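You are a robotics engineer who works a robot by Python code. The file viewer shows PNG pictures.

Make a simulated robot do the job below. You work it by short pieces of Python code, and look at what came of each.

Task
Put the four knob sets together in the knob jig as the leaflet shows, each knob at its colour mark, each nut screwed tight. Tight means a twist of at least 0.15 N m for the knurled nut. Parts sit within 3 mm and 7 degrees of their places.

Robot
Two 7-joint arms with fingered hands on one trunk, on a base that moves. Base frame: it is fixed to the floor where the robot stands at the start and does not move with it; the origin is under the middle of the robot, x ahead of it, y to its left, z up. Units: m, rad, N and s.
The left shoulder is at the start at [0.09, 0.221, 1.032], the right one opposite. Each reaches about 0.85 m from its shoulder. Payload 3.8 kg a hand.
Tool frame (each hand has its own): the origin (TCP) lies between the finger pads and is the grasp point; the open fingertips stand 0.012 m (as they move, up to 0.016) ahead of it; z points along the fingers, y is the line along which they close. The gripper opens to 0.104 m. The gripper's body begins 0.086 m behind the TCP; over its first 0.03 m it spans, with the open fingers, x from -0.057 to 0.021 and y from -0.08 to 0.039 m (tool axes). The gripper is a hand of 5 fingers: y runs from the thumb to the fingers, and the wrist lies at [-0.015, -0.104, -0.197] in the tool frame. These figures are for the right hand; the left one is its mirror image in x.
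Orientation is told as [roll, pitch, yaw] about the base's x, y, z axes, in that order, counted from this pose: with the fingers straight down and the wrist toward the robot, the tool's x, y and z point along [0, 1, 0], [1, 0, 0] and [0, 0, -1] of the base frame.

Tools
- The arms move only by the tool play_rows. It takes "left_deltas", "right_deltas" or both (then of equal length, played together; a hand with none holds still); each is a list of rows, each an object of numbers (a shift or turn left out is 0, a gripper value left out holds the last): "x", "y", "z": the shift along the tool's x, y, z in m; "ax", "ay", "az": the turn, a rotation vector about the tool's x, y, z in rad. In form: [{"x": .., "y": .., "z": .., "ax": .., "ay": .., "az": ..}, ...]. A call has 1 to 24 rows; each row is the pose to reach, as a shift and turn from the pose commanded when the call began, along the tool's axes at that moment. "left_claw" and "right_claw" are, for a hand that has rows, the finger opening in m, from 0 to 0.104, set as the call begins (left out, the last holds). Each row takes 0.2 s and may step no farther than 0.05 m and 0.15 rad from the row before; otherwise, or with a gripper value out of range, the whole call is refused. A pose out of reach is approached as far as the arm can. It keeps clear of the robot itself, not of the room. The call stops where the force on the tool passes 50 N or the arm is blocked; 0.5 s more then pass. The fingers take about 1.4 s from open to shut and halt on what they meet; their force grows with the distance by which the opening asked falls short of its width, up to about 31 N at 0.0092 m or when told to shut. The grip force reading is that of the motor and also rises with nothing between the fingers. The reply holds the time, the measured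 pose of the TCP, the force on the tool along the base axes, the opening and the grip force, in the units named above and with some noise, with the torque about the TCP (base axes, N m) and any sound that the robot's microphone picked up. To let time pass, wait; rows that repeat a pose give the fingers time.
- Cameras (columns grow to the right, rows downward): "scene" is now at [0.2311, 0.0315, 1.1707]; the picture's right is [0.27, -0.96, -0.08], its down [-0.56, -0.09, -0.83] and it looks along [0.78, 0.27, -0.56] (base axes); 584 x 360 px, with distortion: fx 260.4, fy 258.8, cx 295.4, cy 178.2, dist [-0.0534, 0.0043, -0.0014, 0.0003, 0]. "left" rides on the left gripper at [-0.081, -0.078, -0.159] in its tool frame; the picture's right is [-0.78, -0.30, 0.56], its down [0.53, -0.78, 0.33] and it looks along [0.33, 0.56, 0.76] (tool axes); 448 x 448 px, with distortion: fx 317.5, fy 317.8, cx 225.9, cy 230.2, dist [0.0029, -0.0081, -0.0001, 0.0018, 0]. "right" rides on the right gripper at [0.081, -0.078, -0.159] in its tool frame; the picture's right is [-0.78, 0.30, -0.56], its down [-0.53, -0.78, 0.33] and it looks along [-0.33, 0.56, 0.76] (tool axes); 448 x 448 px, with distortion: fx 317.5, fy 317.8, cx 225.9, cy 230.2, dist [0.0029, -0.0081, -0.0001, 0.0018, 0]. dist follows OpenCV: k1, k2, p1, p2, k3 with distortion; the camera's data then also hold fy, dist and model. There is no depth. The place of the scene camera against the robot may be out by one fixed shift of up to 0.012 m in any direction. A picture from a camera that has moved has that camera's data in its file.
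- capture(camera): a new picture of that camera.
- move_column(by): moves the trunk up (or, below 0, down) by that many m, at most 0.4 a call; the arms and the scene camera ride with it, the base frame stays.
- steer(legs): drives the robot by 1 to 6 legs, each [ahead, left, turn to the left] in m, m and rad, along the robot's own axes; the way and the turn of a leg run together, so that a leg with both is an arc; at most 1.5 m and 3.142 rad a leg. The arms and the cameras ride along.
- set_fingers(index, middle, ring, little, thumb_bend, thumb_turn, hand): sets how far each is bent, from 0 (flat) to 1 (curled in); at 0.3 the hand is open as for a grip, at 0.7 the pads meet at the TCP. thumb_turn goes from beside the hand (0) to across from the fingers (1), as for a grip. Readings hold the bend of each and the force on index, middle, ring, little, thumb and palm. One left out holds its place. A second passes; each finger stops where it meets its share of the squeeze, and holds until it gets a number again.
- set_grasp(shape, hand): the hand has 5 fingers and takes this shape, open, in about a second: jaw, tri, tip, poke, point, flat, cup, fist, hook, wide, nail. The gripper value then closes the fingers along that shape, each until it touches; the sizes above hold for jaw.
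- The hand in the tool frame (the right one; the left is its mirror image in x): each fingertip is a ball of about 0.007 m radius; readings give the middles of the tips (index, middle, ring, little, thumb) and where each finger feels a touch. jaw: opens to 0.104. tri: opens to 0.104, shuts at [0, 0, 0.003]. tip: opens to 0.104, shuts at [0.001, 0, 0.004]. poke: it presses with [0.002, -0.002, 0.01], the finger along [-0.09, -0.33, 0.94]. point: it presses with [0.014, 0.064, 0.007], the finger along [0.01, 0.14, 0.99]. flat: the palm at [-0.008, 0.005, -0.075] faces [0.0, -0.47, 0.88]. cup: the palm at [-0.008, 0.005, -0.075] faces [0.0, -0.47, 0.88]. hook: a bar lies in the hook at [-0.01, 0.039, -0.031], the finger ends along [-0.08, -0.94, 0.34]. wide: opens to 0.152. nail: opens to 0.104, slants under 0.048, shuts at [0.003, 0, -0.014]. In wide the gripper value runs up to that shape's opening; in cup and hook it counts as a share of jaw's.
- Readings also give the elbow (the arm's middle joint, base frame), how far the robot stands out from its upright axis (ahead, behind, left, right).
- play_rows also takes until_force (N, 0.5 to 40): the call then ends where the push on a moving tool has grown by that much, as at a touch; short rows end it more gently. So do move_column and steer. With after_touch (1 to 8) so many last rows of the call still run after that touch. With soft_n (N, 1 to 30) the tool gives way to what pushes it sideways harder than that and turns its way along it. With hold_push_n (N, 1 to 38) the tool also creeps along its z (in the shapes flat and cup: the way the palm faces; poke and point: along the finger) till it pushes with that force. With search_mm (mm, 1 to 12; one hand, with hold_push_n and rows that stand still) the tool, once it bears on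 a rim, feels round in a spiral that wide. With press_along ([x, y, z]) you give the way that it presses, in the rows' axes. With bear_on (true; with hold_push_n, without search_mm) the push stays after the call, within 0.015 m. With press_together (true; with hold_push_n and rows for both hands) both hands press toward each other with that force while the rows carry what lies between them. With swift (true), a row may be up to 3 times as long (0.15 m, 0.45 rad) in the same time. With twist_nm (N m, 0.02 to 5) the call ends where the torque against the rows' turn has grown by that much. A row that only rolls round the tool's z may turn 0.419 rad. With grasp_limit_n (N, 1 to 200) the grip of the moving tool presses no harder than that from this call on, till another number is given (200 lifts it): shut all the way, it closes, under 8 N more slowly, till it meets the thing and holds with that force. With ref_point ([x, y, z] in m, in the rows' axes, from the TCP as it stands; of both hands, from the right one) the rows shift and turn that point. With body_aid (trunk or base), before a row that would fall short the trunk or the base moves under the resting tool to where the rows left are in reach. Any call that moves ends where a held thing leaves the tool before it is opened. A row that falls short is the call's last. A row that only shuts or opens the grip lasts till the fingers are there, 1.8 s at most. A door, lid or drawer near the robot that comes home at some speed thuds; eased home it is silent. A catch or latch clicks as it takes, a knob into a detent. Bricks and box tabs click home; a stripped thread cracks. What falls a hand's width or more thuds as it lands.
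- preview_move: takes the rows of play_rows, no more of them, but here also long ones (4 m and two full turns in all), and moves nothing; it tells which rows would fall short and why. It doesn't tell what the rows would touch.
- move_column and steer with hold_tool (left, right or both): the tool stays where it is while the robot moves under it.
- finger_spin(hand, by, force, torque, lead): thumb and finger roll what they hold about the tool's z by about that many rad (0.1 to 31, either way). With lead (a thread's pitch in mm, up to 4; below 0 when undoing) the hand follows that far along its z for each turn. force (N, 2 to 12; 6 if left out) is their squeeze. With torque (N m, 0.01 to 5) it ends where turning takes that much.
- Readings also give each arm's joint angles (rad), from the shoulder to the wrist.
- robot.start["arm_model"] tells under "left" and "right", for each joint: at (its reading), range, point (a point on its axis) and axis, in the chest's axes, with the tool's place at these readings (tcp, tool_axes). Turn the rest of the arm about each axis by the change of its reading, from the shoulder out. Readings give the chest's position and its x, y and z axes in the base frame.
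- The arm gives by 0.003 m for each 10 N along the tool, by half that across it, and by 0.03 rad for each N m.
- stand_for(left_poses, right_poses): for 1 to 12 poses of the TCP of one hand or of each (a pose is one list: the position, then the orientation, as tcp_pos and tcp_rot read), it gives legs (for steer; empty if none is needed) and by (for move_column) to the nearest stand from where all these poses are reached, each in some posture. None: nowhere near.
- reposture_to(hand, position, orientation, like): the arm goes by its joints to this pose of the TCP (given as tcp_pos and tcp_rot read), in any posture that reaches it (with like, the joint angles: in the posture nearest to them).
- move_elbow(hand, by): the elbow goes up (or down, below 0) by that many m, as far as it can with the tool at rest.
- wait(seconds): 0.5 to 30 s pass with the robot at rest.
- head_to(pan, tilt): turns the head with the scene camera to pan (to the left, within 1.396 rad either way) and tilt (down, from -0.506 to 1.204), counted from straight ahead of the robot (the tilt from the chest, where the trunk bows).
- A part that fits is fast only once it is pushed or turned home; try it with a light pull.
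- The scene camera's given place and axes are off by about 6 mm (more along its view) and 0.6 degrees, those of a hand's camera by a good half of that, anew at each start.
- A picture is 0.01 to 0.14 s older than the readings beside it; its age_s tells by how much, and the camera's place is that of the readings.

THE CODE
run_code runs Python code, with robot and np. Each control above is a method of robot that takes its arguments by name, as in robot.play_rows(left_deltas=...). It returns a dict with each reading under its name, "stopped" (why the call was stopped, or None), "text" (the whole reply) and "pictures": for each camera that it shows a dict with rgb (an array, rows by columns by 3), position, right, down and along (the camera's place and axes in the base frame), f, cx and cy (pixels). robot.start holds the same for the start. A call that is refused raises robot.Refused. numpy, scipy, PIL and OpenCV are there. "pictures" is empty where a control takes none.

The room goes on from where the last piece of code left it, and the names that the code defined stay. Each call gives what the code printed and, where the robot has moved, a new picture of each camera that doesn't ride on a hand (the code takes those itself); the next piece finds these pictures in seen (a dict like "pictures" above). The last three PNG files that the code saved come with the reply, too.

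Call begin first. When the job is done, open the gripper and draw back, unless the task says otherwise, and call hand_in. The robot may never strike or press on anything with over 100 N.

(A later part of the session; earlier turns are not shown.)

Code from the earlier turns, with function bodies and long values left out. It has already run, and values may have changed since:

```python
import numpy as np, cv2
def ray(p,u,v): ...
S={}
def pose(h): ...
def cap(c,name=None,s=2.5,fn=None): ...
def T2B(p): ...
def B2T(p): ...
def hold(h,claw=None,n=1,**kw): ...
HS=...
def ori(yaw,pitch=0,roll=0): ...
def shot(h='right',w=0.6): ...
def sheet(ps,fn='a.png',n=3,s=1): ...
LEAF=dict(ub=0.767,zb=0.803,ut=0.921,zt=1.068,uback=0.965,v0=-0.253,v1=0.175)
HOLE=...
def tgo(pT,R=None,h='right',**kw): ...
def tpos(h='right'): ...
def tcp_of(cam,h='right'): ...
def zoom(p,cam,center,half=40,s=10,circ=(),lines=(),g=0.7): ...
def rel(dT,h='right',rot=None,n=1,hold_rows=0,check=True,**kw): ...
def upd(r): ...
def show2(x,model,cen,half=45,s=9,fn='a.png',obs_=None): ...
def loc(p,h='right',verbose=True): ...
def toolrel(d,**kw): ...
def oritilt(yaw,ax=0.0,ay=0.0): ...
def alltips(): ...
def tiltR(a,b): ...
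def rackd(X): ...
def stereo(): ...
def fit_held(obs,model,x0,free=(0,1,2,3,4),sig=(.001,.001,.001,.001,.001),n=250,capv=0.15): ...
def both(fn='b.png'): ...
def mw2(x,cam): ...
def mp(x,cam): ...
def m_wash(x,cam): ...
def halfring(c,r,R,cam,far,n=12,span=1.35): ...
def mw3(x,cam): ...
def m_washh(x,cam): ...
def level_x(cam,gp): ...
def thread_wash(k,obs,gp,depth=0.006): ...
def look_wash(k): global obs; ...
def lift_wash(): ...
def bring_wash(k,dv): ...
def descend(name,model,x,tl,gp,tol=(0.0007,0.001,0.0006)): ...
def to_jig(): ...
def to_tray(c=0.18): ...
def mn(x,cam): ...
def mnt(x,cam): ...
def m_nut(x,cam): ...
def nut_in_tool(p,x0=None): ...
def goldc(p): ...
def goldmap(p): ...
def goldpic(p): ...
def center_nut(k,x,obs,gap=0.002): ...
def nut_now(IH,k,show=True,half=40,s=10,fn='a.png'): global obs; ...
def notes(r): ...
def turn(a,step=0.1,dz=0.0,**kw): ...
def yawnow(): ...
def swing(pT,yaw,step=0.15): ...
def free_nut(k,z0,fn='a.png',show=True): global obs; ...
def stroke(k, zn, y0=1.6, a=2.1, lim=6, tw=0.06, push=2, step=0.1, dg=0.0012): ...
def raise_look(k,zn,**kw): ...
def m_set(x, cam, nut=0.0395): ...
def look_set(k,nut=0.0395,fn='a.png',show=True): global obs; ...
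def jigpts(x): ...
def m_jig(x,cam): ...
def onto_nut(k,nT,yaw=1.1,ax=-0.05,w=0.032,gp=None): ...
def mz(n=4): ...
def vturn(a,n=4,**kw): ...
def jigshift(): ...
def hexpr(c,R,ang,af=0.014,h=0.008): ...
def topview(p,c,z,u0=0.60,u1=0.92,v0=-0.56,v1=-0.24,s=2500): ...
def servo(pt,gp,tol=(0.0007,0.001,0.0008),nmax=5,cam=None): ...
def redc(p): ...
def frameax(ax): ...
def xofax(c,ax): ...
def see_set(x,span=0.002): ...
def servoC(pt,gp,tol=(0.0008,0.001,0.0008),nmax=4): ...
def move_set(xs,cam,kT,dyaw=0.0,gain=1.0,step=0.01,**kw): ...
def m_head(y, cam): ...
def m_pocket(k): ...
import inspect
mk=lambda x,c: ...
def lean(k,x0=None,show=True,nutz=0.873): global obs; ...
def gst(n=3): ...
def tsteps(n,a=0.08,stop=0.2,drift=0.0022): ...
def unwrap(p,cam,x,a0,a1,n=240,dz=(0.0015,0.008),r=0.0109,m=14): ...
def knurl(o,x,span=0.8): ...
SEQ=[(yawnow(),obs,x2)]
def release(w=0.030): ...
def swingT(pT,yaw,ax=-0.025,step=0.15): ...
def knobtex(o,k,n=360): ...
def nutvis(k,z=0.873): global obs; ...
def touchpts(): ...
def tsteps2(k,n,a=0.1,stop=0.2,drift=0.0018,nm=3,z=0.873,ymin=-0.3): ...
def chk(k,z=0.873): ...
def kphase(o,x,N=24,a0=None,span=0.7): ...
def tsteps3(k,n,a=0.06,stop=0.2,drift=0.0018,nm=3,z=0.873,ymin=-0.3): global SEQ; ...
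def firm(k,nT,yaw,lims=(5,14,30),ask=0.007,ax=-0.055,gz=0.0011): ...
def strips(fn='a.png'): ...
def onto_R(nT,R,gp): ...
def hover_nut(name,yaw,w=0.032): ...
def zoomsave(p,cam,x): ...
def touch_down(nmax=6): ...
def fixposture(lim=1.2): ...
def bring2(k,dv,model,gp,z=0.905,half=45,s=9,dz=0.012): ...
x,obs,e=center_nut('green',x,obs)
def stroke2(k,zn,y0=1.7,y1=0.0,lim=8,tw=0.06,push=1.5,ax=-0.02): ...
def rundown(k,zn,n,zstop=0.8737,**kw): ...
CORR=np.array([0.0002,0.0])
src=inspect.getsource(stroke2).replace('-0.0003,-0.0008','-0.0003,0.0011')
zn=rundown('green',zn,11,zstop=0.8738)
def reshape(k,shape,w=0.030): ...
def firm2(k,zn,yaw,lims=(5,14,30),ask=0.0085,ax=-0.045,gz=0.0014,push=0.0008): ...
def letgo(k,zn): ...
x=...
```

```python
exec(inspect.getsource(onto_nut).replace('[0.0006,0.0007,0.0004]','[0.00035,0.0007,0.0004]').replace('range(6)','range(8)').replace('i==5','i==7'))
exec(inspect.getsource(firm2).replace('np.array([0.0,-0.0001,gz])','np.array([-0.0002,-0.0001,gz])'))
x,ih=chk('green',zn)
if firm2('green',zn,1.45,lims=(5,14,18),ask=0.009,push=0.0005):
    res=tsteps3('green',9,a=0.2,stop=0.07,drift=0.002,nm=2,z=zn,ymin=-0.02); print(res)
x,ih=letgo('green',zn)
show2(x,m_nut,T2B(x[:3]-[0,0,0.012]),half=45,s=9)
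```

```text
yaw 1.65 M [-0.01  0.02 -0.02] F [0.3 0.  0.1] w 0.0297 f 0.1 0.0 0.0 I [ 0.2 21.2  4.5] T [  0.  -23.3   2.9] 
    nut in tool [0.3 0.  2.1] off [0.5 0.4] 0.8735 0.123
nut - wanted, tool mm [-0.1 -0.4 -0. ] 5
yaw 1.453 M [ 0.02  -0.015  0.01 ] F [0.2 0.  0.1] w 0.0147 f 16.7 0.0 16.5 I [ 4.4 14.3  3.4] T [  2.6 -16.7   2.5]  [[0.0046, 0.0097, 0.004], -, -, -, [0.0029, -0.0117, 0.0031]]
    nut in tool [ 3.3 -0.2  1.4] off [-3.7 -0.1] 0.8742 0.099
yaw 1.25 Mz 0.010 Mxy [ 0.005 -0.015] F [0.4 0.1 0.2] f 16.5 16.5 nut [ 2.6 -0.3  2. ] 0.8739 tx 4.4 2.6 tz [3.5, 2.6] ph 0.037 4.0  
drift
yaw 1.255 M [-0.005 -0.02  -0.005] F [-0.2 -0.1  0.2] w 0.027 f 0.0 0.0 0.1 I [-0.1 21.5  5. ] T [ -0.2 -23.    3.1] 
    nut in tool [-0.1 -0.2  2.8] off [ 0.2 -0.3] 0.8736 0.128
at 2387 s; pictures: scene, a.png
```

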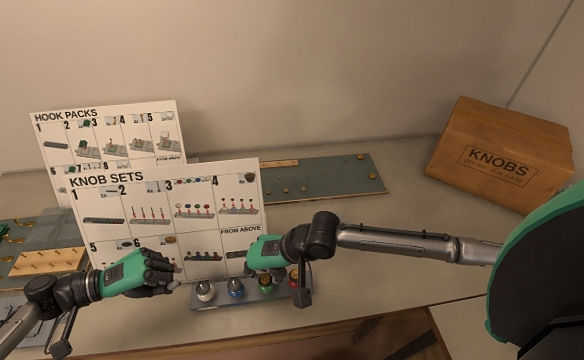

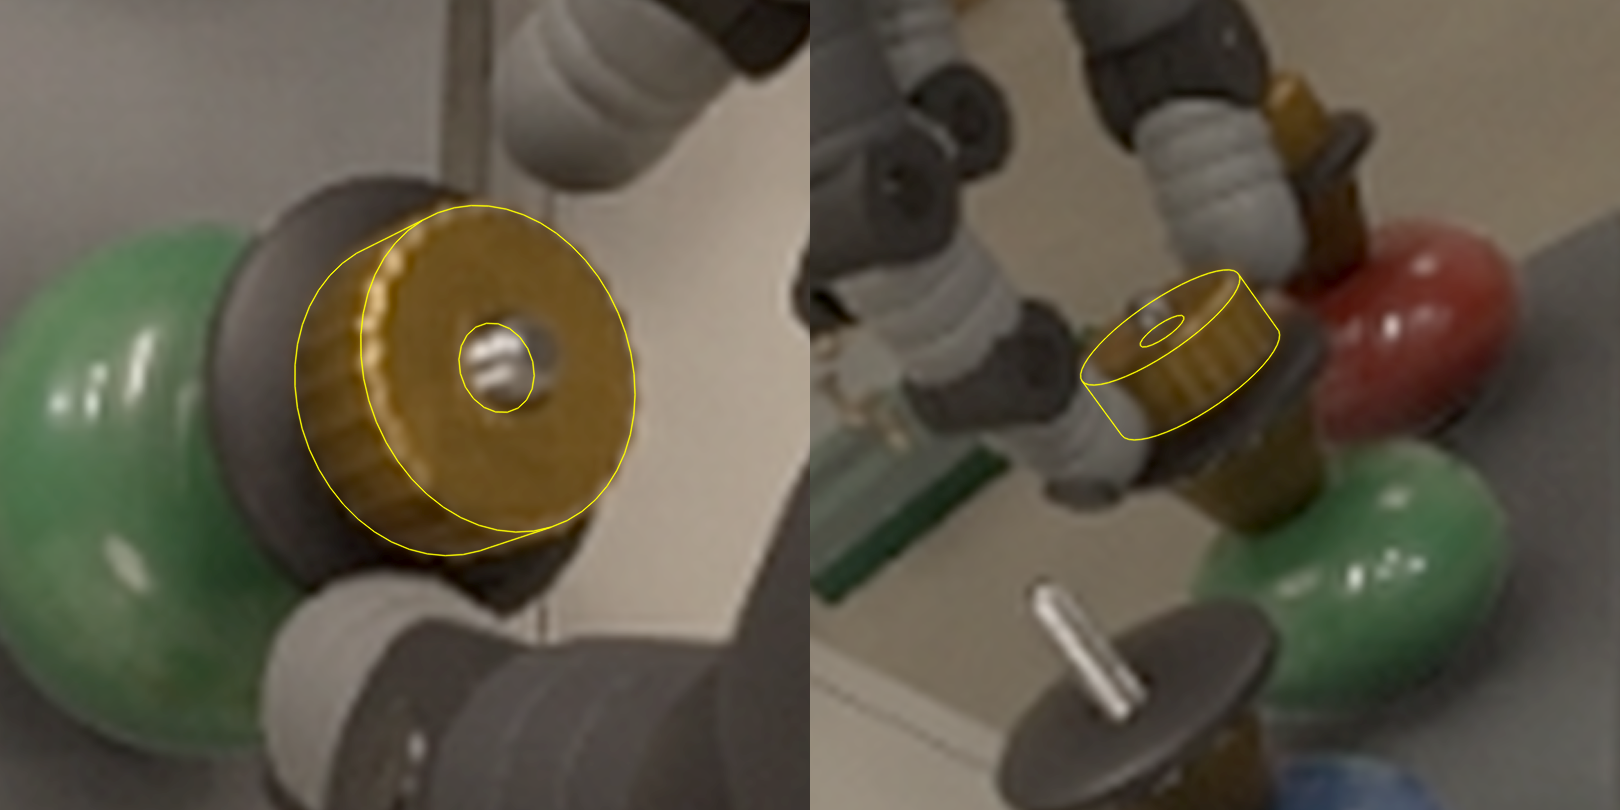

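```python
def tri_steps(k,zn,y0=1.6,y1=0.0,a=0.2,lim=10,stop=0.06,ax=-0.04,gz=0.0020):
    nT=np.r_[HOLE[k][:2]+CORR,zn]; gp=np.array([-0.0003,0.0011,gz])
    if tpos()[2]<zn+0.012: swingT(np.r_[nT[:2],nT[2]+0.003],y0,ax=ax)
    onto_nut(k,nT,yaw=y0,ax=ax,w=0.030,gp=gp)
    hold('right',0.008,n=2,grasp_limit_n=lim); rel([0,0,-0.0004],n=2); res='range'; x,ih0,sc=nutvis(k,zn); hi=0
    while yawnow()-a>y1-0.03:
        r=vturn(a,n=2,ref_point=[-0.0003,0.0011,0.002]); M,F=mz(3); f=S['right_finger forces']; x,ih,sc=nutvis(k,zn); tp=touchpts()
        print('yaw %.2f Mz %.3f'%(yawnow(),M[2]),'F',F,'f',f[0],f[1],f[4],'nut',np.round(ih*1000,1),round(x[2],4),'tz',[round(t[2]*1000,1) if t else None for t in (tp[0],tp[1],tp[4])],r['stopped'] or '')
        hi=hi+1 if M[2]>=stop-0.012 else 0
        if r['stopped']: res='stopped'; break
        if M[2]>=stop or hi>=2: res='torque'; break
        if abs(ih[0])>0.0025 or min(f[0],f[1],f[4])<0.8: res='drift'; break
    x,ih=letgo(k,zn); print(res); return res,x
reshape('green','tri'); zn=0.8736
for i in range(4):
    res,x=tri_steps('green',zn); zn=max(0.873,0.5*(zn-0.0002)+0.5*x[2])
    if res!='range': break
show2(x,m_nut,T2B(x[:3]-[0,0,0.012]),half=45,s=9)
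```

```text
nut - wanted, tool mm [-0.2 -0.7  0.2] 1
yaw 1.40 Mz 0.017 F [ 0.1 -0.4  0.1] f 3.5 4.6 8.1 nut [-0.6  0.6  1.8] 0.8742 tz [3.4, 3.6, 2.7] 
yaw 1.20 Mz 0.043 F [-0.  -0.1  0.1] f 3.8 4.7 8.1 nut [-0.1  1.   1.6] 0.8741 tz [2.9, 3.3, 3.0] 
yaw 1.00 Mz 0.010 F [-0.1  0.  -0.1] f 3.8 4.6 7.8 nut [-0.5  0.4  1.8] 0.8743 tz [3.4, 3.4, 2.5] 
yaw 0.80 Mz 0.027 F [0.2 0.  0.2] f 5.5 4.7 8.5 nut [-0.2  0.3  2.4] 0.874 tz [3.3, 3.1, 2.9] 
yaw 0.61 Mz 0.023 F [-0.3 -0.   0.2] f 5.2 5.4 8.6 nut [-0.4  0.6  2.2] 0.8737 tz [3.1, 4.2, 3.1] 
yaw 0.40 Mz 0.027 F [ 0.  -0.3 -0.2] f 3.7 5.0 8.1 nut [-0.1  0.9  2.6] 0.8736 tz [3.4, 4.0, 2.6] 
yaw 0.21 Mz 0.023 F [ 0.1 -0.1  0. ] f 4.1 5.3 8.3 nut [-0.2  0.5  2.6] 0.8737 tz [3.1, 3.8, 3.6] 
yaw -0.00 Mz 0.013 F [-0.1 -0.3 -0.2] f 4.1 5.3 8.4 nut [-0.1  0.9  2.7] 0.8737 tz [2.7, 3.6, 3.3] 
yaw -0.001 M [ 0.025 -0.01   0.025] F [ 0.1  0.2 -0.1] w 0.03 f 0.1 0.0 0.0 I [ 8.7 20.7  3.7] T [  0.4 -23.4   3. ] 
    nut in tool [-0.9  0.7  3.4] off [ 0.2 -0. ] 0.8736 0.132
range
nut - wanted, tool mm [ 0.3  0.1 -0.2] 2
yaw 1.40 Mz 0.013 F [-0.2 -0.6  1. ] f 5.0 3.6 7.7 nut [0.2 1.9 1.4] 0.8737 tz [3.0, 2.8, 3.4] 
yaw 1.20 Mz 0.023 F [-0.2 -0.7  0.7] f 4.4 3.8 7.5 nut [0.  1.6 1.3] 0.8737 tz [2.4, 3.1, 3.2] 
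yaw 1.00 Mz 0.003 F [-0.4 -0.3  0. ] f 4.6 3.7 7.2 nut [0.2 1.9 1.6] 0.8737 tz [2.5, 3.5, 3.1] 
yaw 0.80 Mz 0.010 F [-0.5 -0.5  0.3] f 4.5 3.6 7.3 nut [-0.2  1.6  1.5] 0.8737 tz [2.9, 3.1, 3.1] 
yaw 0.60 Mz 0.003 F [-0.3 -0.5  0.9] f 4.5 3.9 7.7 nut [0.2 1.9 1.5] 0.8734 tz [3.1, 2.9, 3.0] 
yaw 0.40 Mz 0.023 F [-0.6 -0.3  0.6] f 4.5 3.8 7.6 nut [-0.3  1.8  1.6] 0.8734 tz [2.9, 2.8, 2.5] 
yaw 0.20 Mz 0.023 F [-0.4 -0.3  0.7] f 4.5 4.0 7.4 nut [0.1 1.6 1.5] 0.8736 tz [2.8, 2.8, 3.2] 
yaw 0.00 Mz 0.013 F [-0.5 -0.3  0.1] f 4.5 4.6 8.1 nut [-0.1  1.9  1.6] 0.8733 tz [2.7, 3.3, 2.8] 
yaw 0.003 M [-0.04  -0.01   0.005] F [-0.2 -0.1  0.3] w 0.0286 f 0.0 0.1 0.0 I [ 8.2 20.8  4.1] T [ -0.4 -23.6   3.1] 
    nut in tool [-1.   0.6  1.4] off [0.2 0. ] 0.8734 0.134
range
nut - wanted, tool mm [-0.  -0.7 -0.1] 2
yaw 1.40 Mz 0.027 F [-0.2  0.9  0.5] f 6.7 7.5 10.1 nut [-0.3  0.   1.4] 0.874 tz [4.7, 5.0, 3.1] 
yaw 1.20 Mz 0.027 F [0.3 0.5 1.2] f 6.0 6.6 10.0 nut [-0.2 -0.5  1.5] 0.8739 tz [4.7, 4.2, 3.2] 
yaw 0.99 Mz 0.027 F [0.5 0.6 0.5] f 6.1 7.8 10.2 nut [-0.9 -0.5  2. ] 0.8734 tz [4.0, 5.4, 2.8] 
yaw 0.80 Mz 0.037 F [ 0.5  0.8 -0. ] f 6.3 7.4 10.1 nut [-1.  -0.8  2.2] 0.8731 tz [4.3, 4.7, 3.1] 
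yaw 0.60 Mz 0.030 F [0.3 0.5 0.2] f 6.4 7.2 10.1 nut [-1.  -0.1  2.3] 0.8731 tz [3.3, 4.6, 3.1] 
yaw 0.40 Mz 0.030 F [0.7 0.6 0.8] f 6.1 8.0 10.3 nut [-0.9  0.3  2.4] 0.8731 tz [4.7, 4.7, 2.8] 
yaw 0.20 Mz 0.030 F [1.1 0.4 1. ] f 5.1 6.3 7.6 nut [-1.2  0.2  2.3] 0.8732 tz [3.5, 4.8, 2.5] 
yaw -0.00 Mz 0.023 F [0.9 0.5 0.6] f 5.0 6.7 7.5 nut [-1.6 -0.6  2. ] 0.8733 tz [3.7, 5.8, 2.8] 
yaw -0.006 M [ 0.005  0.025 -0.01 ] F [-0.  -0.2  0.2] w 0.03 f 0.0 0.0 0.0 I [ 9.  22.2  4. ] T [  0.2 -24.2   2.7] 
    nut in tool [-1.1  1.3  2.7] off [ 0.3 -0.1] 0.8732 0.136
range
nut - wanted, tool mm [ 0.3 -0.1  0.1] 5
yaw 1.40 Mz 0.027 F [ 0.1 -0.4  0.2] f 2.9 2.5 5.5 nut [0.  2.6 2.3] 0.8734 tz [2.3, 8.8, 3.3] 
yaw 1.20 Mz 0.017 F [0.3 0.2 0.3] f 3.7 3.6 6.0 nut [0.  2.2 2.5] 0.8728 tz [2.7, 10.1, 2.8] 
yaw 1.00 Mz 0.007 F [ 0.5 -0.2  1.1] f 5.1 5.1 7.7 nut [-0.1  1.9  2.4] 0.873 tz [2.7, 10.4, 2.8] 
yaw 0.80 Mz 0.047 F [-0.  -0.7  1. ] f 5.0 5.0 7.5 nut [0.1 2.1 2.9] 0.873 tz [4.4, 9.8, 3.2] 
yaw 0.60 Mz 0.040 F [ 0.3 -0.1  1. ] f 5.0 4.9 7.2 nut [-0.3  2.1  3. ] 0.8728 tz [4.7, 9.9, 1.9] 
yaw 0.40 Mz 0.053 F [-0.2 -0.8  0.9] f 5.4 4.5 8.7 nut [0.3 2.6 2.7] 0.8731 tz [4.0, 10.1, 2.4] 
yaw 0.20 Mz 0.050 F [-0.6 -0.3  0.7] f 5.4 4.4 9.0 nut [0.1 2.3 2.8] 0.873 tz [4.2, 10.3, 4.0] 
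yaw 0.199 M [ 0.01   0.005 -0.01 ] F [ 0.1  0.  -0.1] w 0.0292 f 0.1 0.1 0.0 I [ 7.7 21.2  2.4] T [ -0.2 -22.1   2.6] 
    nut in tool [-1.   1.   3.6] off [ 0.1 -0.1] 0.873 0.129
torque
at 2537 s; pictures: scene, a.png
```

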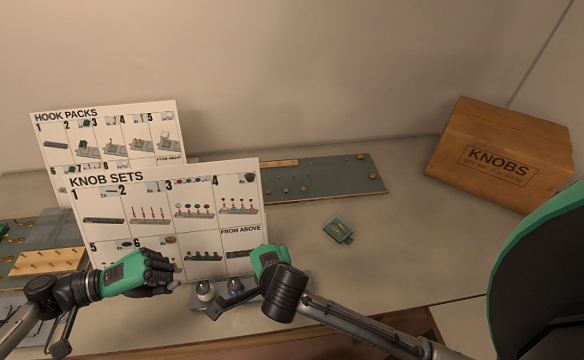

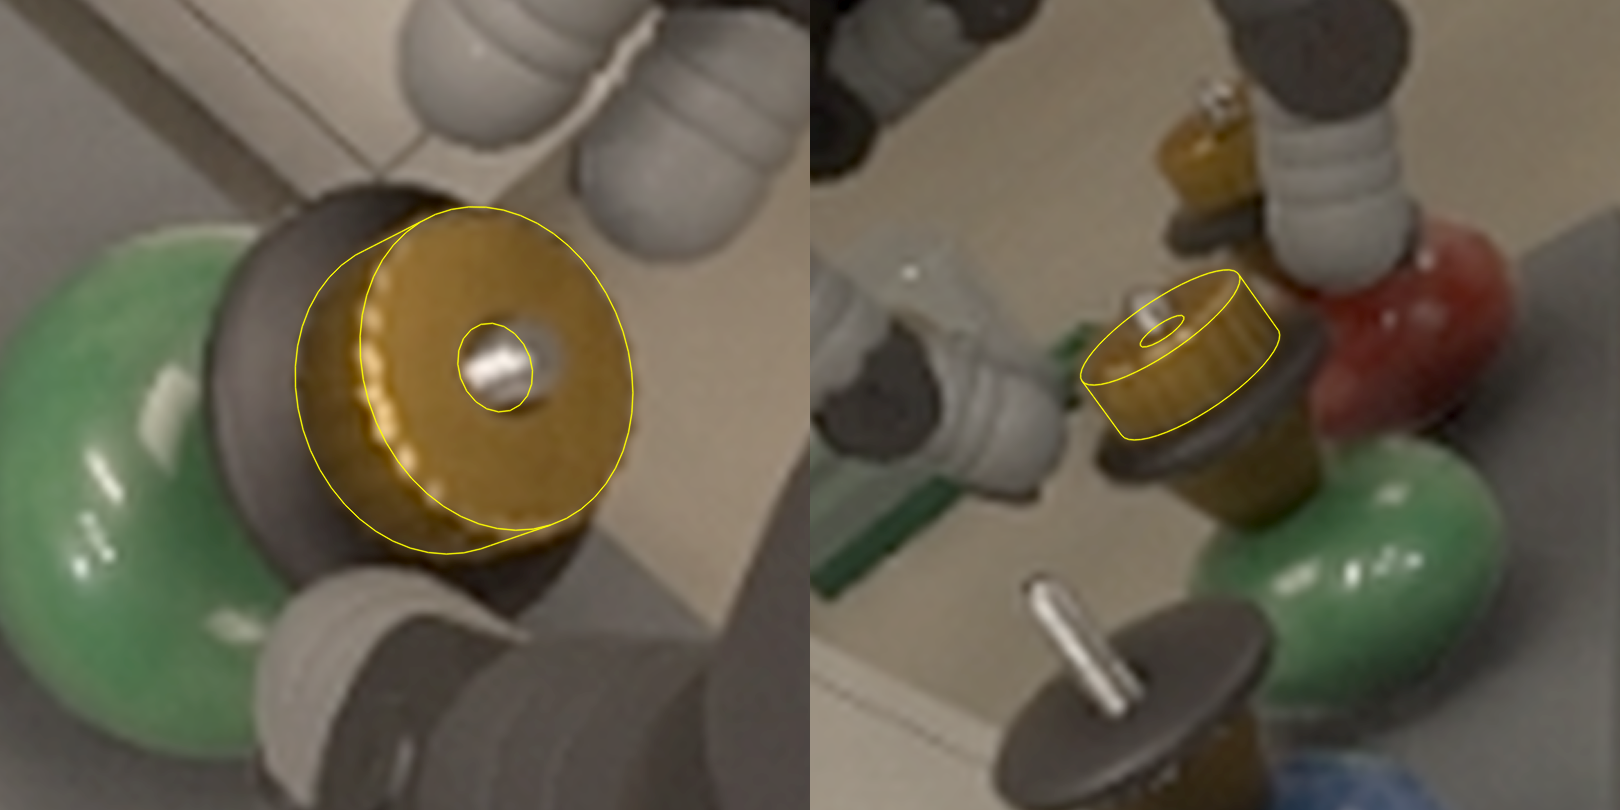

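```python
def tighten(k,zn=0.873,yaw=1.1,ask=0.0058,target=0.18,nmax=22,push=0.0012,ymin=-0.02,a0=0.08):
    global SEQ
    if not firm2(k,zn,yaw,lims=(5,14,31),ask=ask,push=push): return 'grip'
    x,ih,sc=nutvis(k,zn); SEQ=[(yawnow(),obs,x,0)]; m=0; res='n'; flat=0; best=0
    for i in range(nmax):
        a=a0 if m<0.10 else (0.05 if m<0.15 else 0.03)
        if yawnow()-a<ymin: res='range'; break
        r=vturn(a,n=2); M,F=mz(3); f=S['right_finger forces']; T=np.array(S['right_fingertips']); mprev=m; m=M[2]
        x,ih,sc=nutvis(k,zn); tp=touchpts(); SEQ.append((yawnow(),obs,x,m)); rx=ih[0]-(T[0,0]+T[4,0])/2
        print('yaw %.2f Mz %.3f'%(yawnow(),m),'F',F,'f',f[0],f[4],'nut',np.round(ih*1000,1),round(x[2],4),'tx',round(T[0,0]*1000,1),round(T[4,0]*1000,1),'tz',[round(t[2]*1000,1) if t else None for t in (tp[0],tp[4])],r['stopped'] or '',[l for l in notes(r) if 'joints allow' not in l] or '')
        if r['stopped']: res='stopped'; break
        if min(f[0],f[4])<2: res='lost'; break
        if abs(rx)>0.0025 or abs(ih[0])>0.003 or sc<0.075: res='drift'; break
        if m>=target-0.008:
            m2=mz(6)[0][2]; mm=(m+2*m2)/3; print('   confirm',m2,round(mm,3)); m=mm
            if mm>=target-0.003: res='tight'; best=mm; break
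        best=max(best,m)
        if m>0.0063*min(f[0],f[4]) and m>0.05:
            flat+=1
            if flat>=2: res='at the pads limit'; break
    letgo(k,zn); print(res,round(best,3)); return res
reshape('green','tip')
res=tighten('green'); strips('b.png'); x,ih,sc=nutvis('green'); show2(x,m_nut,T2B(x[:3]-[0,0,0.012]),half=45,s=9)
```

```text
nut - wanted, tool mm [-0.1 -0.3 -0.2] 1
yaw 1.102 M [ 0.01  -0.03  -0.005] F [ 0.3 -0.2  0.7] w 0.0142 f 27.0 0.1 27.1 I [ 1.2 14.7  3.8] T [ -0.3 -15.    1.9]  [[0.0009, 0.0115, 0.0043], -, -, -, [0.0001, -0.0106, 0.0036]]
    nut in tool [0.6 0.7 1.1] off [0.1 1.2] 0.873 0.101
yaw 1.02 Mz 0.020 F [0.3 0.1 0.8] f 26.6 26.0 nut [1.  0.5 0.9] 0.873 tx 1.2 1.4 tz [4.1, 2.9]  
yaw 0.94 Mz 0.063 F [ 0.2 -0.1  2.6] f 27.6 27.5 nut [0.1 0.3 1. ] 0.873 tx -0.2 -0.7 tz [3.6, 3.2]  
yaw 0.86 Mz 0.043 F [0.5 0.3 1.2] f 27.6 26.0 nut [0.2 0.6 1.3] 0.8729 tx 0.5 0.2 tz [5.1, 3.2]  
yaw 0.79 Mz 0.067 F [ 0.2 -0.4  1. ] f 26.1 26.6 nut [0.6 0.6 1.2] 0.873 tx 0.6 0.3 tz [4.0, 3.4]  
yaw 0.71 Mz 0.073 F [-0.2 -0.6  0.7] f 25.7 26.8 nut [0.7 0.6 1.1] 0.8731 tx 0.6 0.3 tz [3.8, 2.9]  
yaw 0.63 Mz 0.060 F [ 0.1 -0.7  0.7] f 25.9 26.6 nut [0.4 0.4 1.2] 0.8729 tx 0.6 0.3 tz [3.9, 2.5]  
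yaw 0.55 Mz 0.080 F [-0.6 -0.5  0.7] f 25.6 26.8 nut [0.7 0.8 1. ] 0.873 tx 0.6 0.3 tz [4.7, 3.6]  
yaw 0.46 Mz 0.127 F [-0.2 -0.5  0.8] f 25.7 26.2 nut [0.1 0.2 1.1] 0.873 tx 1.8 0.9 tz [3.6, 3.1]  
yaw 0.41 Mz -0.047 F [-1.8 -1.4 19. ] f 15.4 36.2 nut [-2.4 -2.6  2.9] 0.8745 tx 7.3 1.8 tz [None, None]  
yaw 0.412 M [0.025 0.005 0.01 ] F [ 0.  -0.3  0.1] w 0.0302 f 0.1 0.0 0.1 I [-0.1 22.4  4.4] T [  0.  -22.5   2.7] 
    nut in tool [-2.1  3.5 -0.2] off [-2.5 -0.4] 0.8754 0.06
drift 0.127
at 2586 s; pictures: scene, b.png, a.png
```

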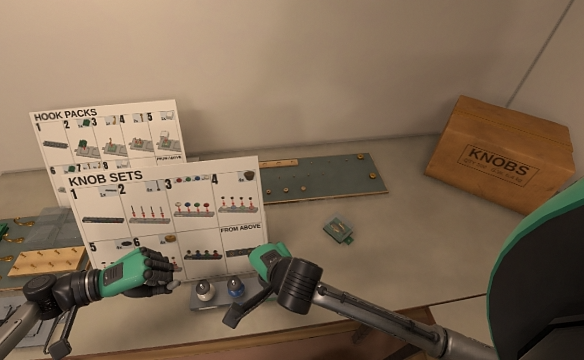

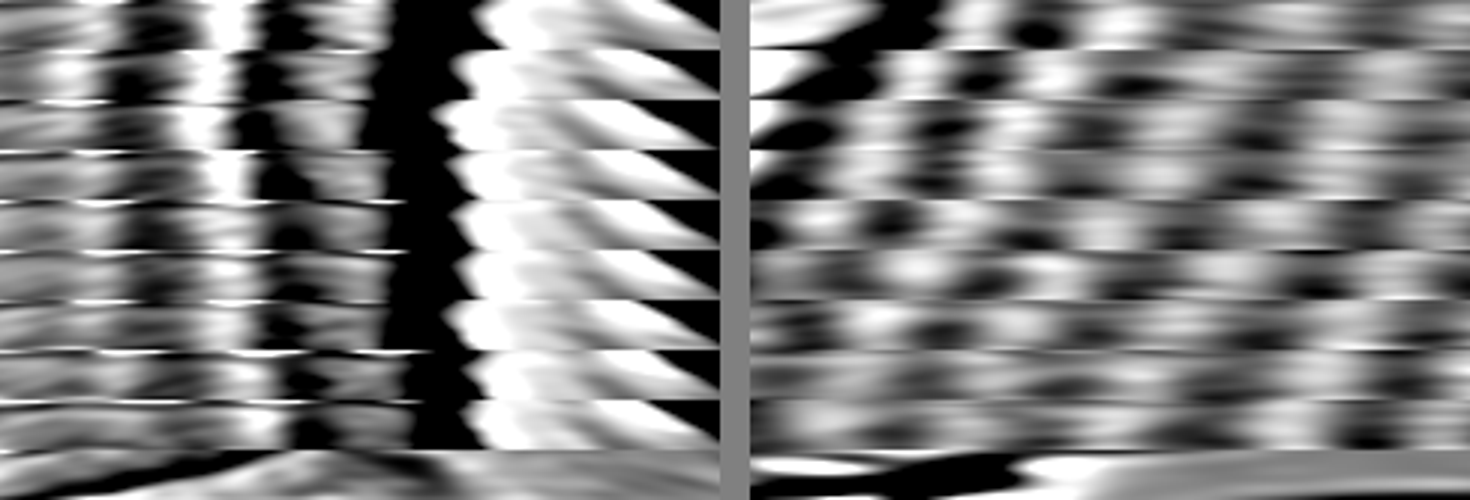

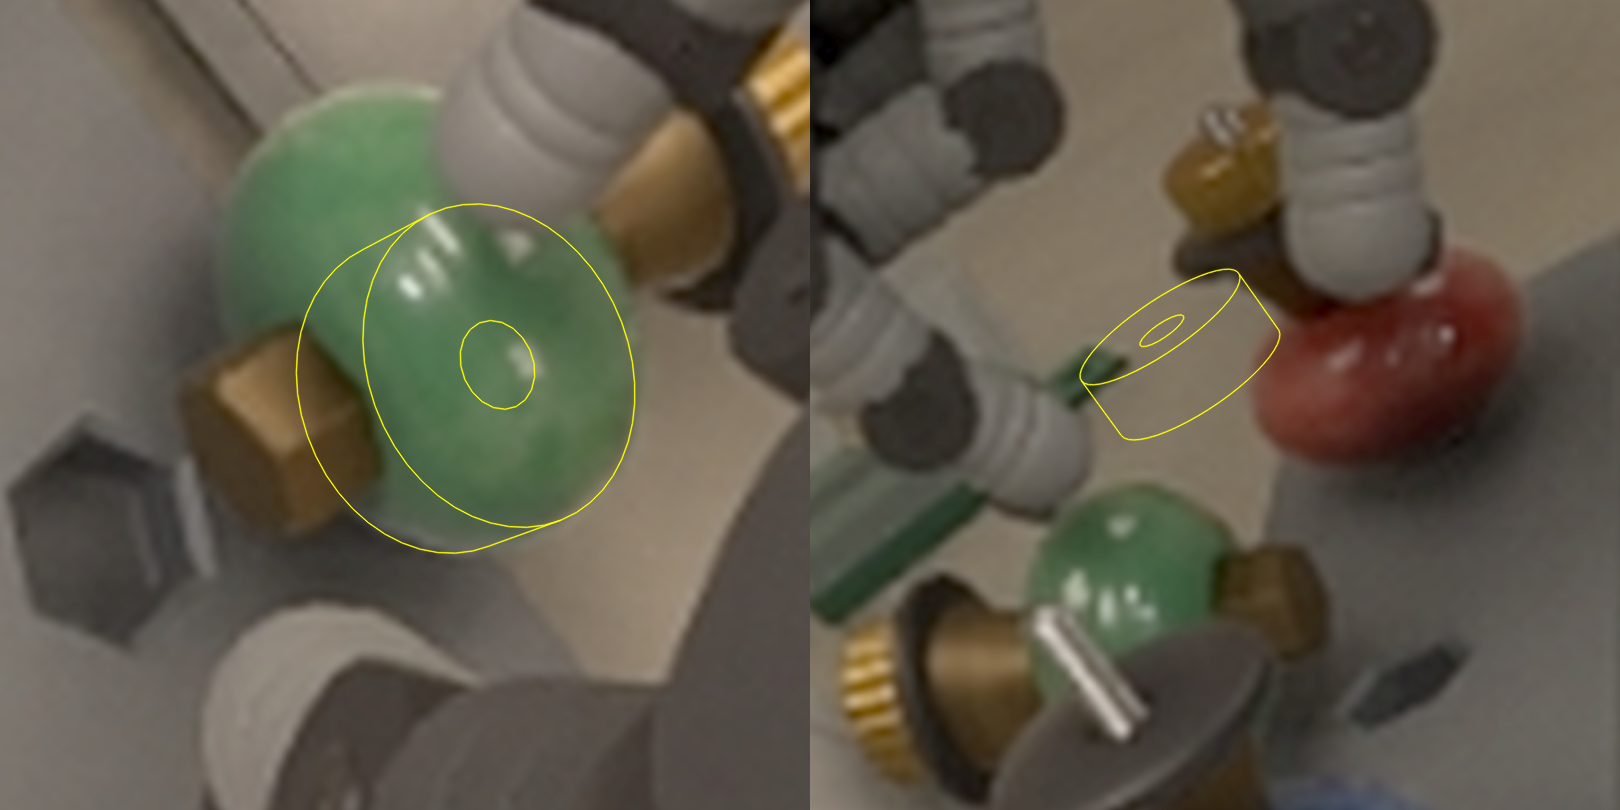

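```python
sheet([zoom(o[j][0],o[j][1],T2B([*HOLE['green'][:2],0.852]),half=(85,60)[j],s=(3.53,5)[j]) for j in (0,1) for y,o,x,m in SEQ[-3:]],'c.png',n=3)
alltips(); r=rel([-0.005,0,0.05],n=8,until_force=3); print(r['stopped']); both('b.png')
upd(robot.wait(seconds=1)); cap('scene',s=3,fn='a.png'); print(jigshift()[0])
```

```text
no touch tips [-0.0001, 0.0224, 0.0044] [-0.0077, -0.0034, -0.0473] [0.0, -0.0225, 0.0027]
None
[-2.5  0.7 -1.4]
at 2590 s; pictures: scene, c.png, b.png, a.png
```

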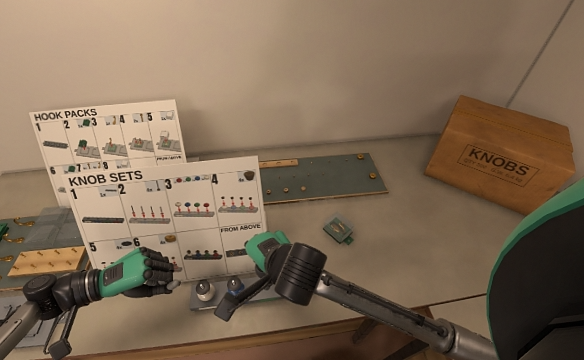

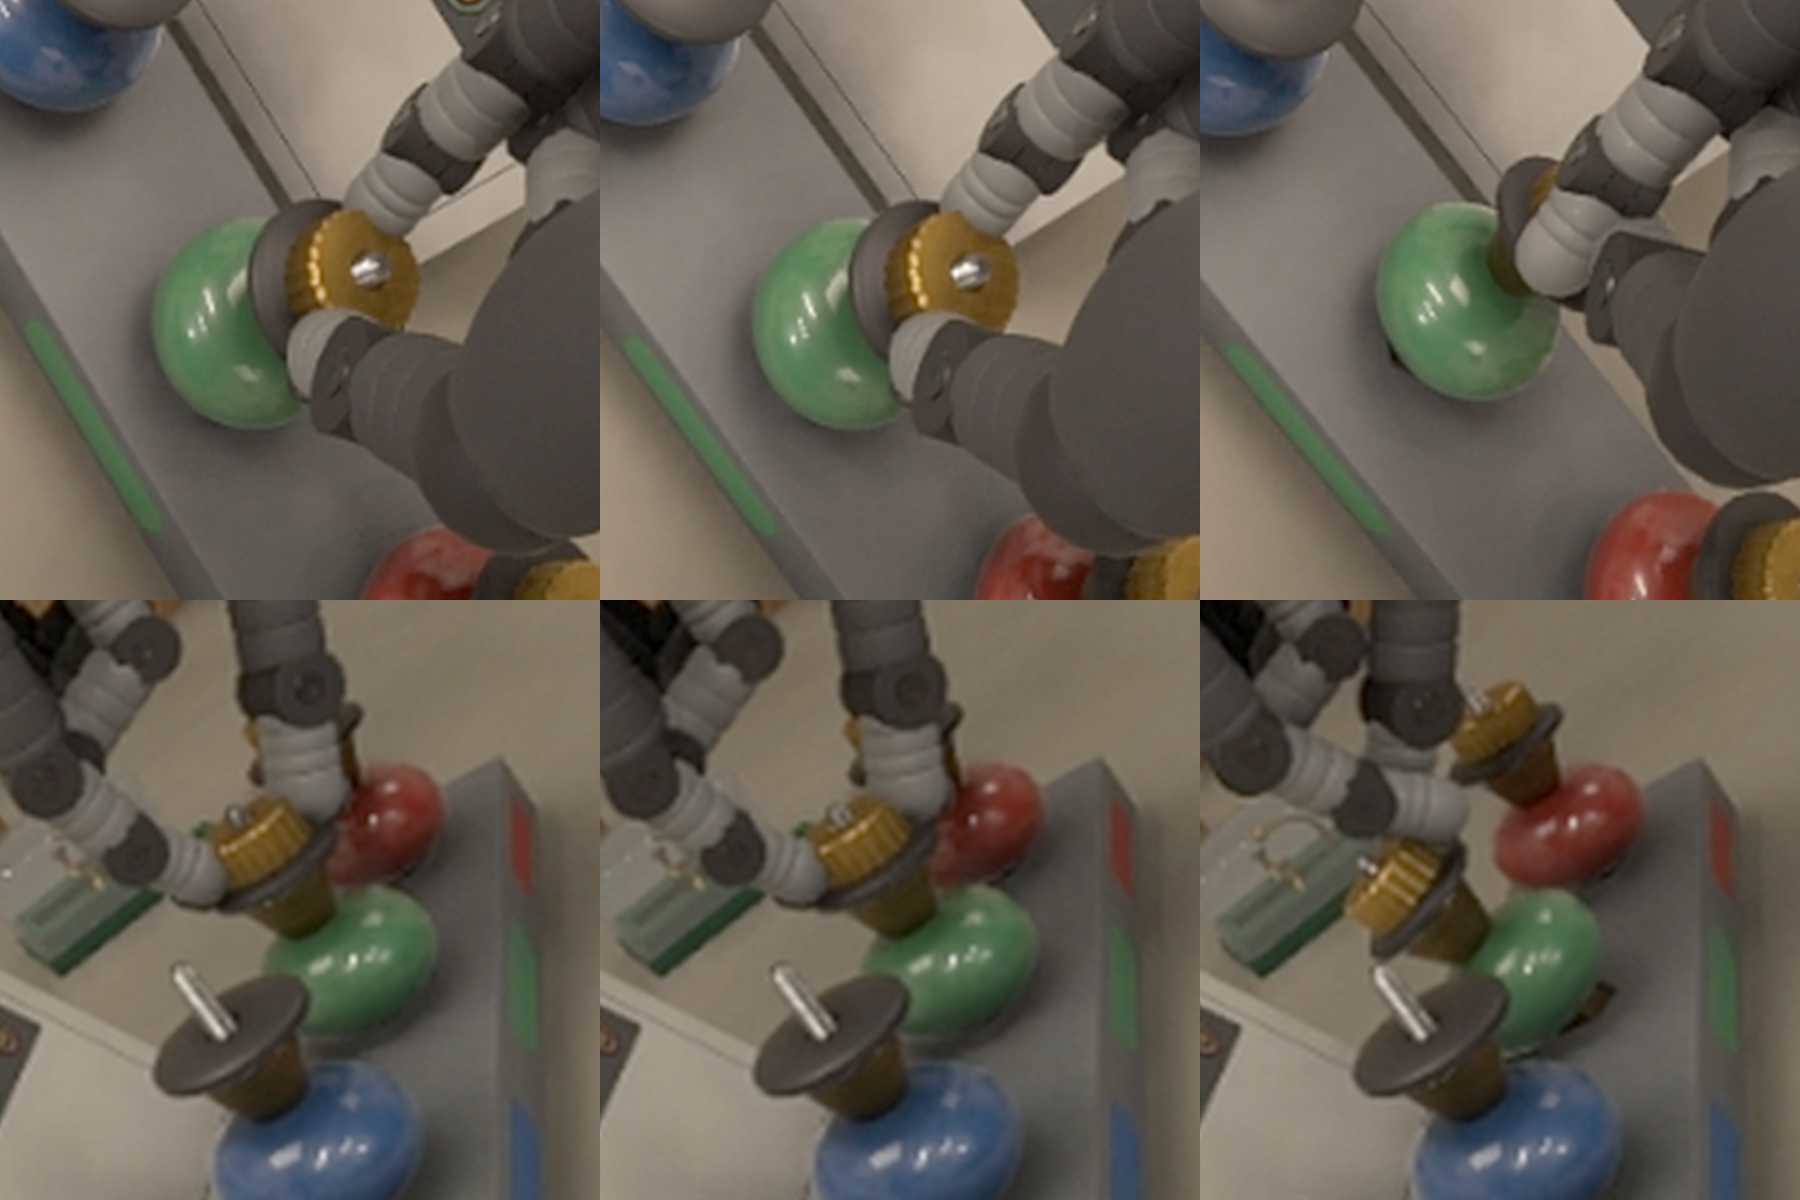

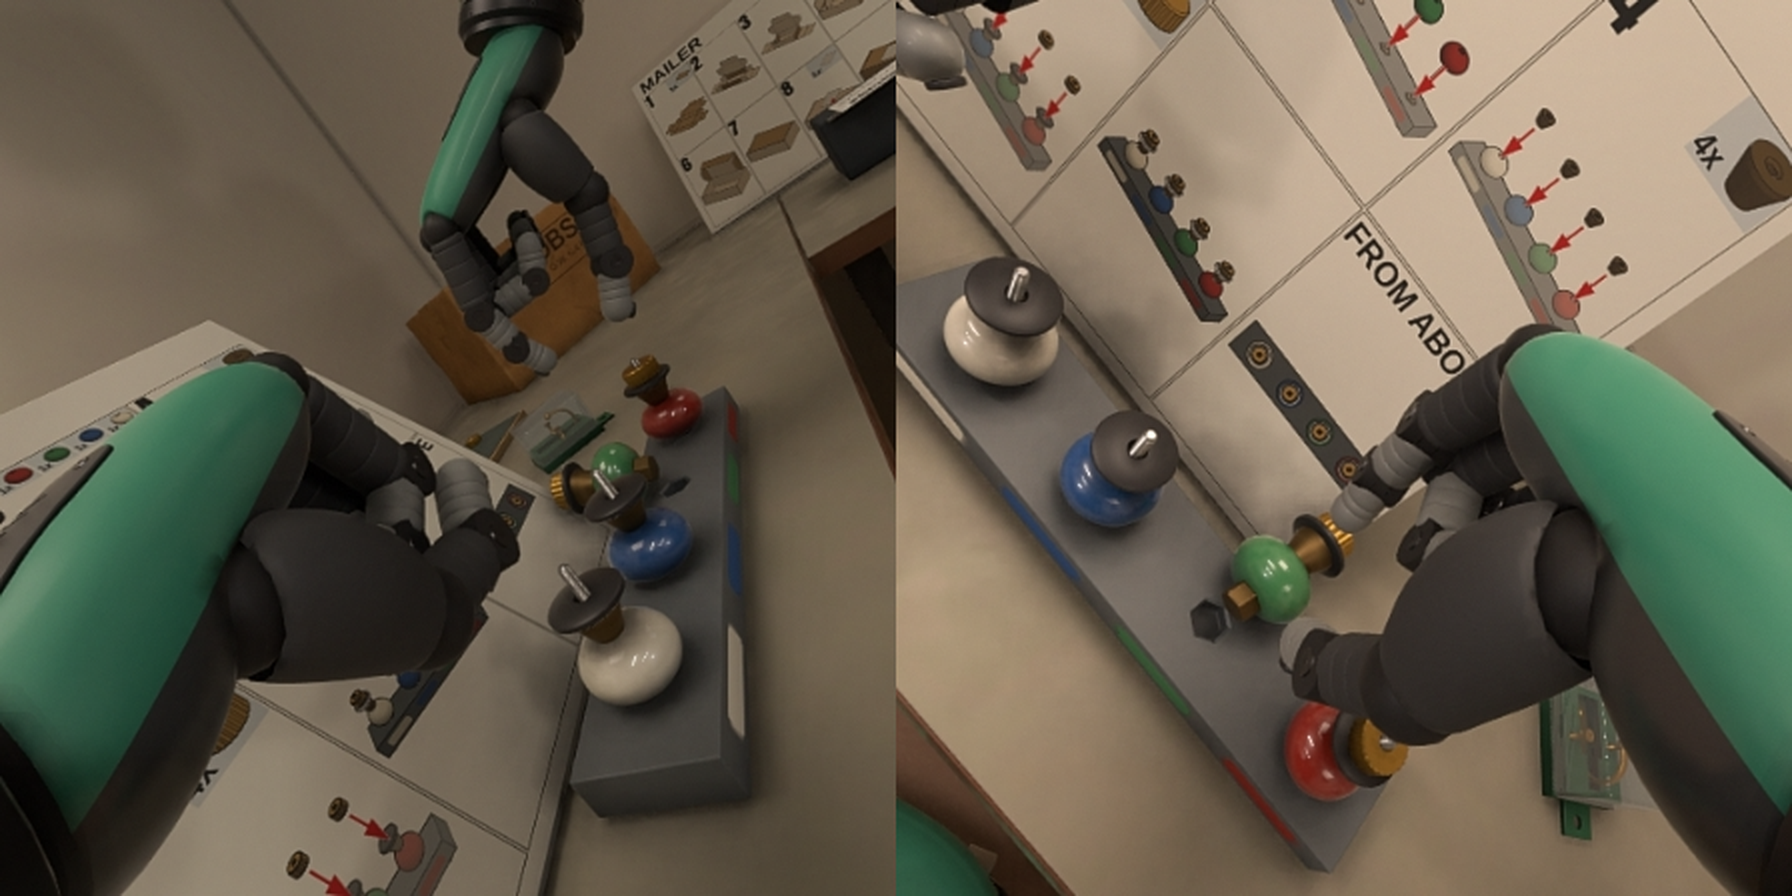

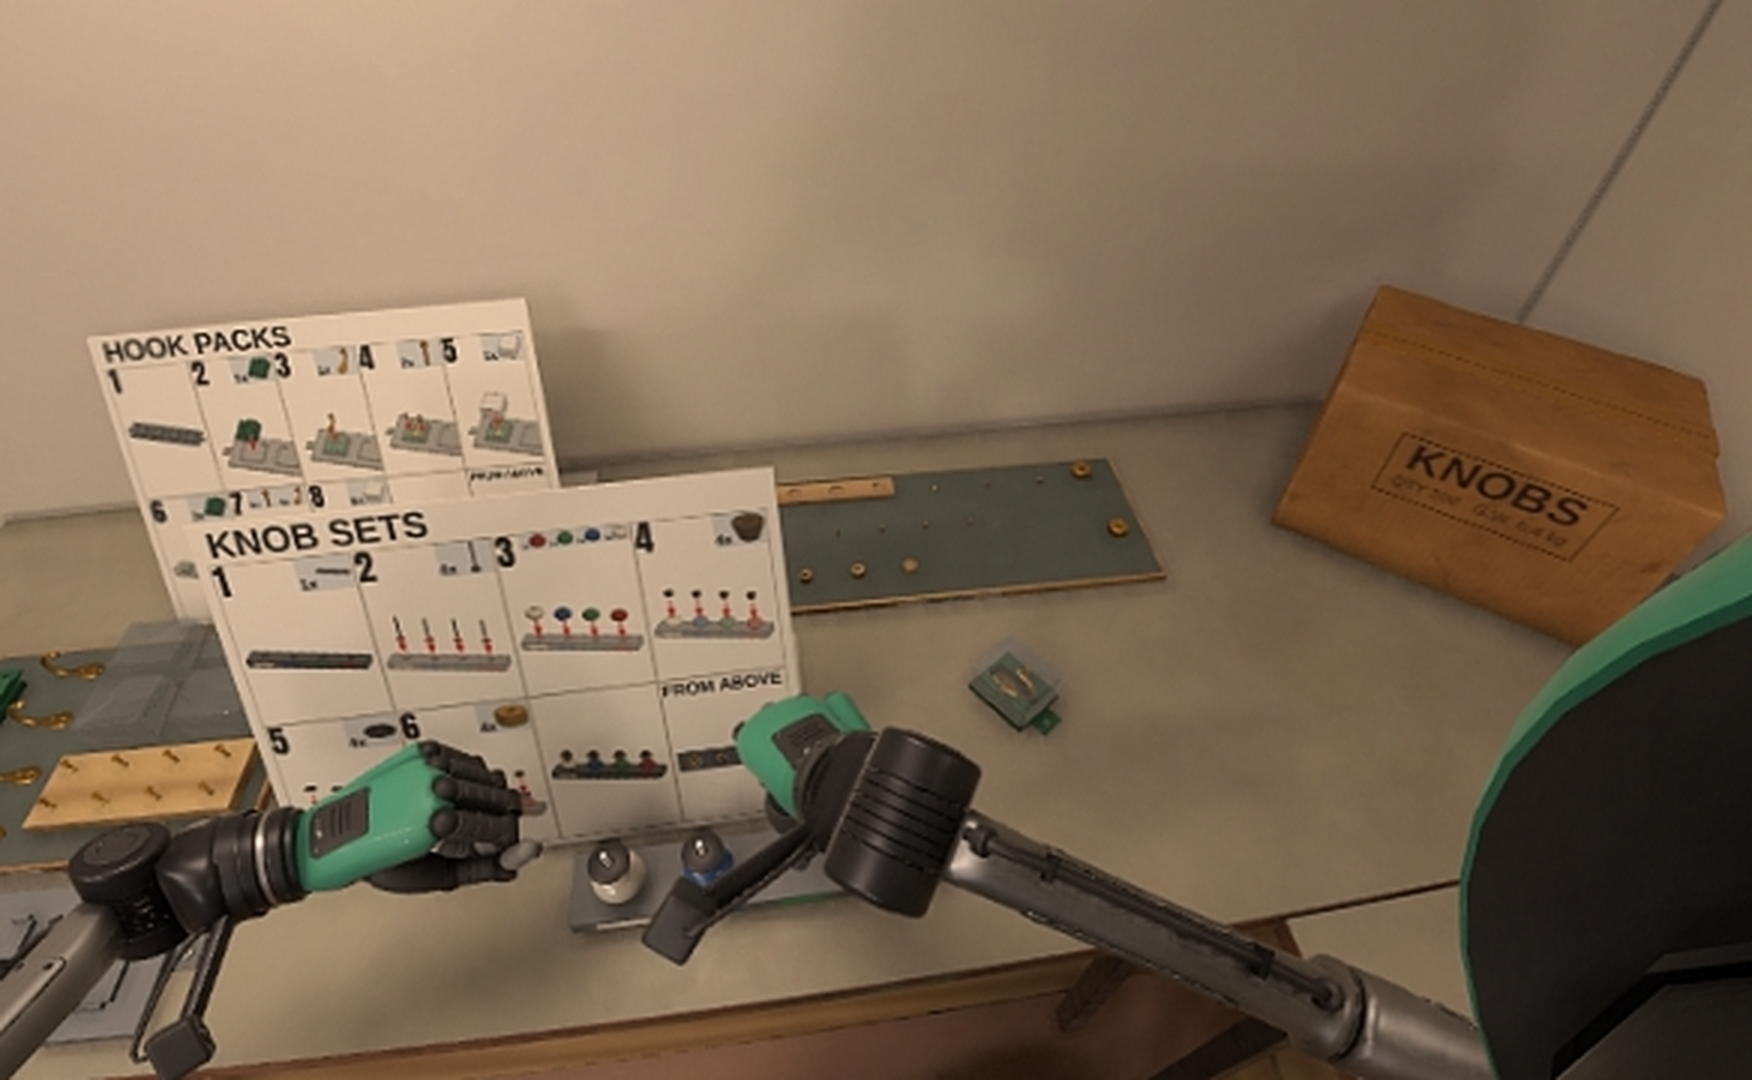

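```python
obs=stereo()
def tri2(a,b):
    A=np.zeros((3,3)); B=np.zeros(3)
    for (p,c,m),uv in zip(obs,(a,b)):
        d=np.ravel(ray(c,*uv)) if len(inspect.signature(ray).parameters)==3 else np.ravel(ray(c,uv)); d=d[-3:]/np.linalg.norm(d[-3:]); Mx=np.eye(3)-np.outer(d,d); A+=Mx; B+=Mx@c['position']
    return B2T(np.linalg.solve(A,B))
kc=tri2((188,289),(306.5,230.5)); nt=tri2((224.5,266.5),(278,246)); hb=tri2((170.5,300.5),(327.5,235.5)); print(kc,nt,hb)
x0=xofax(kc,nt-hb)
xs,sc=fit_held(obs,m_set,x0,sig=(.001,.001,.001,.004,.004),n=400,capv=0.2); axg=B2T(tiltR(xs[3]*12,xs[4]*12)[:,2]); print(xs,sc,axg,xs[:3]+axg*0.0435,xs[:3]-axg*0.0188)
show2(xs,m_set,T2B(xs[:3]+axg*0.012),half=55,s=8)
print(jigshift()[0],LEAF,HS)
```

```text
[ 0.745  -0.2361  0.8487] [ 0.7922 -0.2458  0.8437] [ 0.731  -0.2356  0.8337]
[ 0.7433 -0.2359  0.8468  0.0171  0.1223] 0.0883553209821448 [ 0.9864 -0.1381  0.089 ] [ 0.7862 -0.2419  0.8507] [ 0.7247 -0.2333  0.8452]
[-2.5  0.8 -1.4] {'ub': 0.767, 'zb': 0.803, 'ut': 0.921, 'zt': 1.068, 'uback': 0.965, 'v0': -0.253, 'v1': 0.175} [((0, 0.012, 0.003), 0.009), ((0, -0.012, 0.003), 0.009), ((0.005, 0.03, -0.03), 0.012), ((0.005, 0.035, -0.06), 0.014), ((-0.04, 0.025, -0.06), 0.016), ((-0.015, 0.025, -0.05), 0.016), ((0, -0.035, -0.04), 0.016), ((0, -0.04, -0.08), 0.025), ((-0.017, 0.0, -0.1), 0.042), ((-0.017, -0.05, -0.13), 0.045), ((-0.015, -0.104, -0.197), 0.055), ((0.081, -0.078, -0.159), 0.03)]
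at 2590 s; pictures: scene, a.png
```

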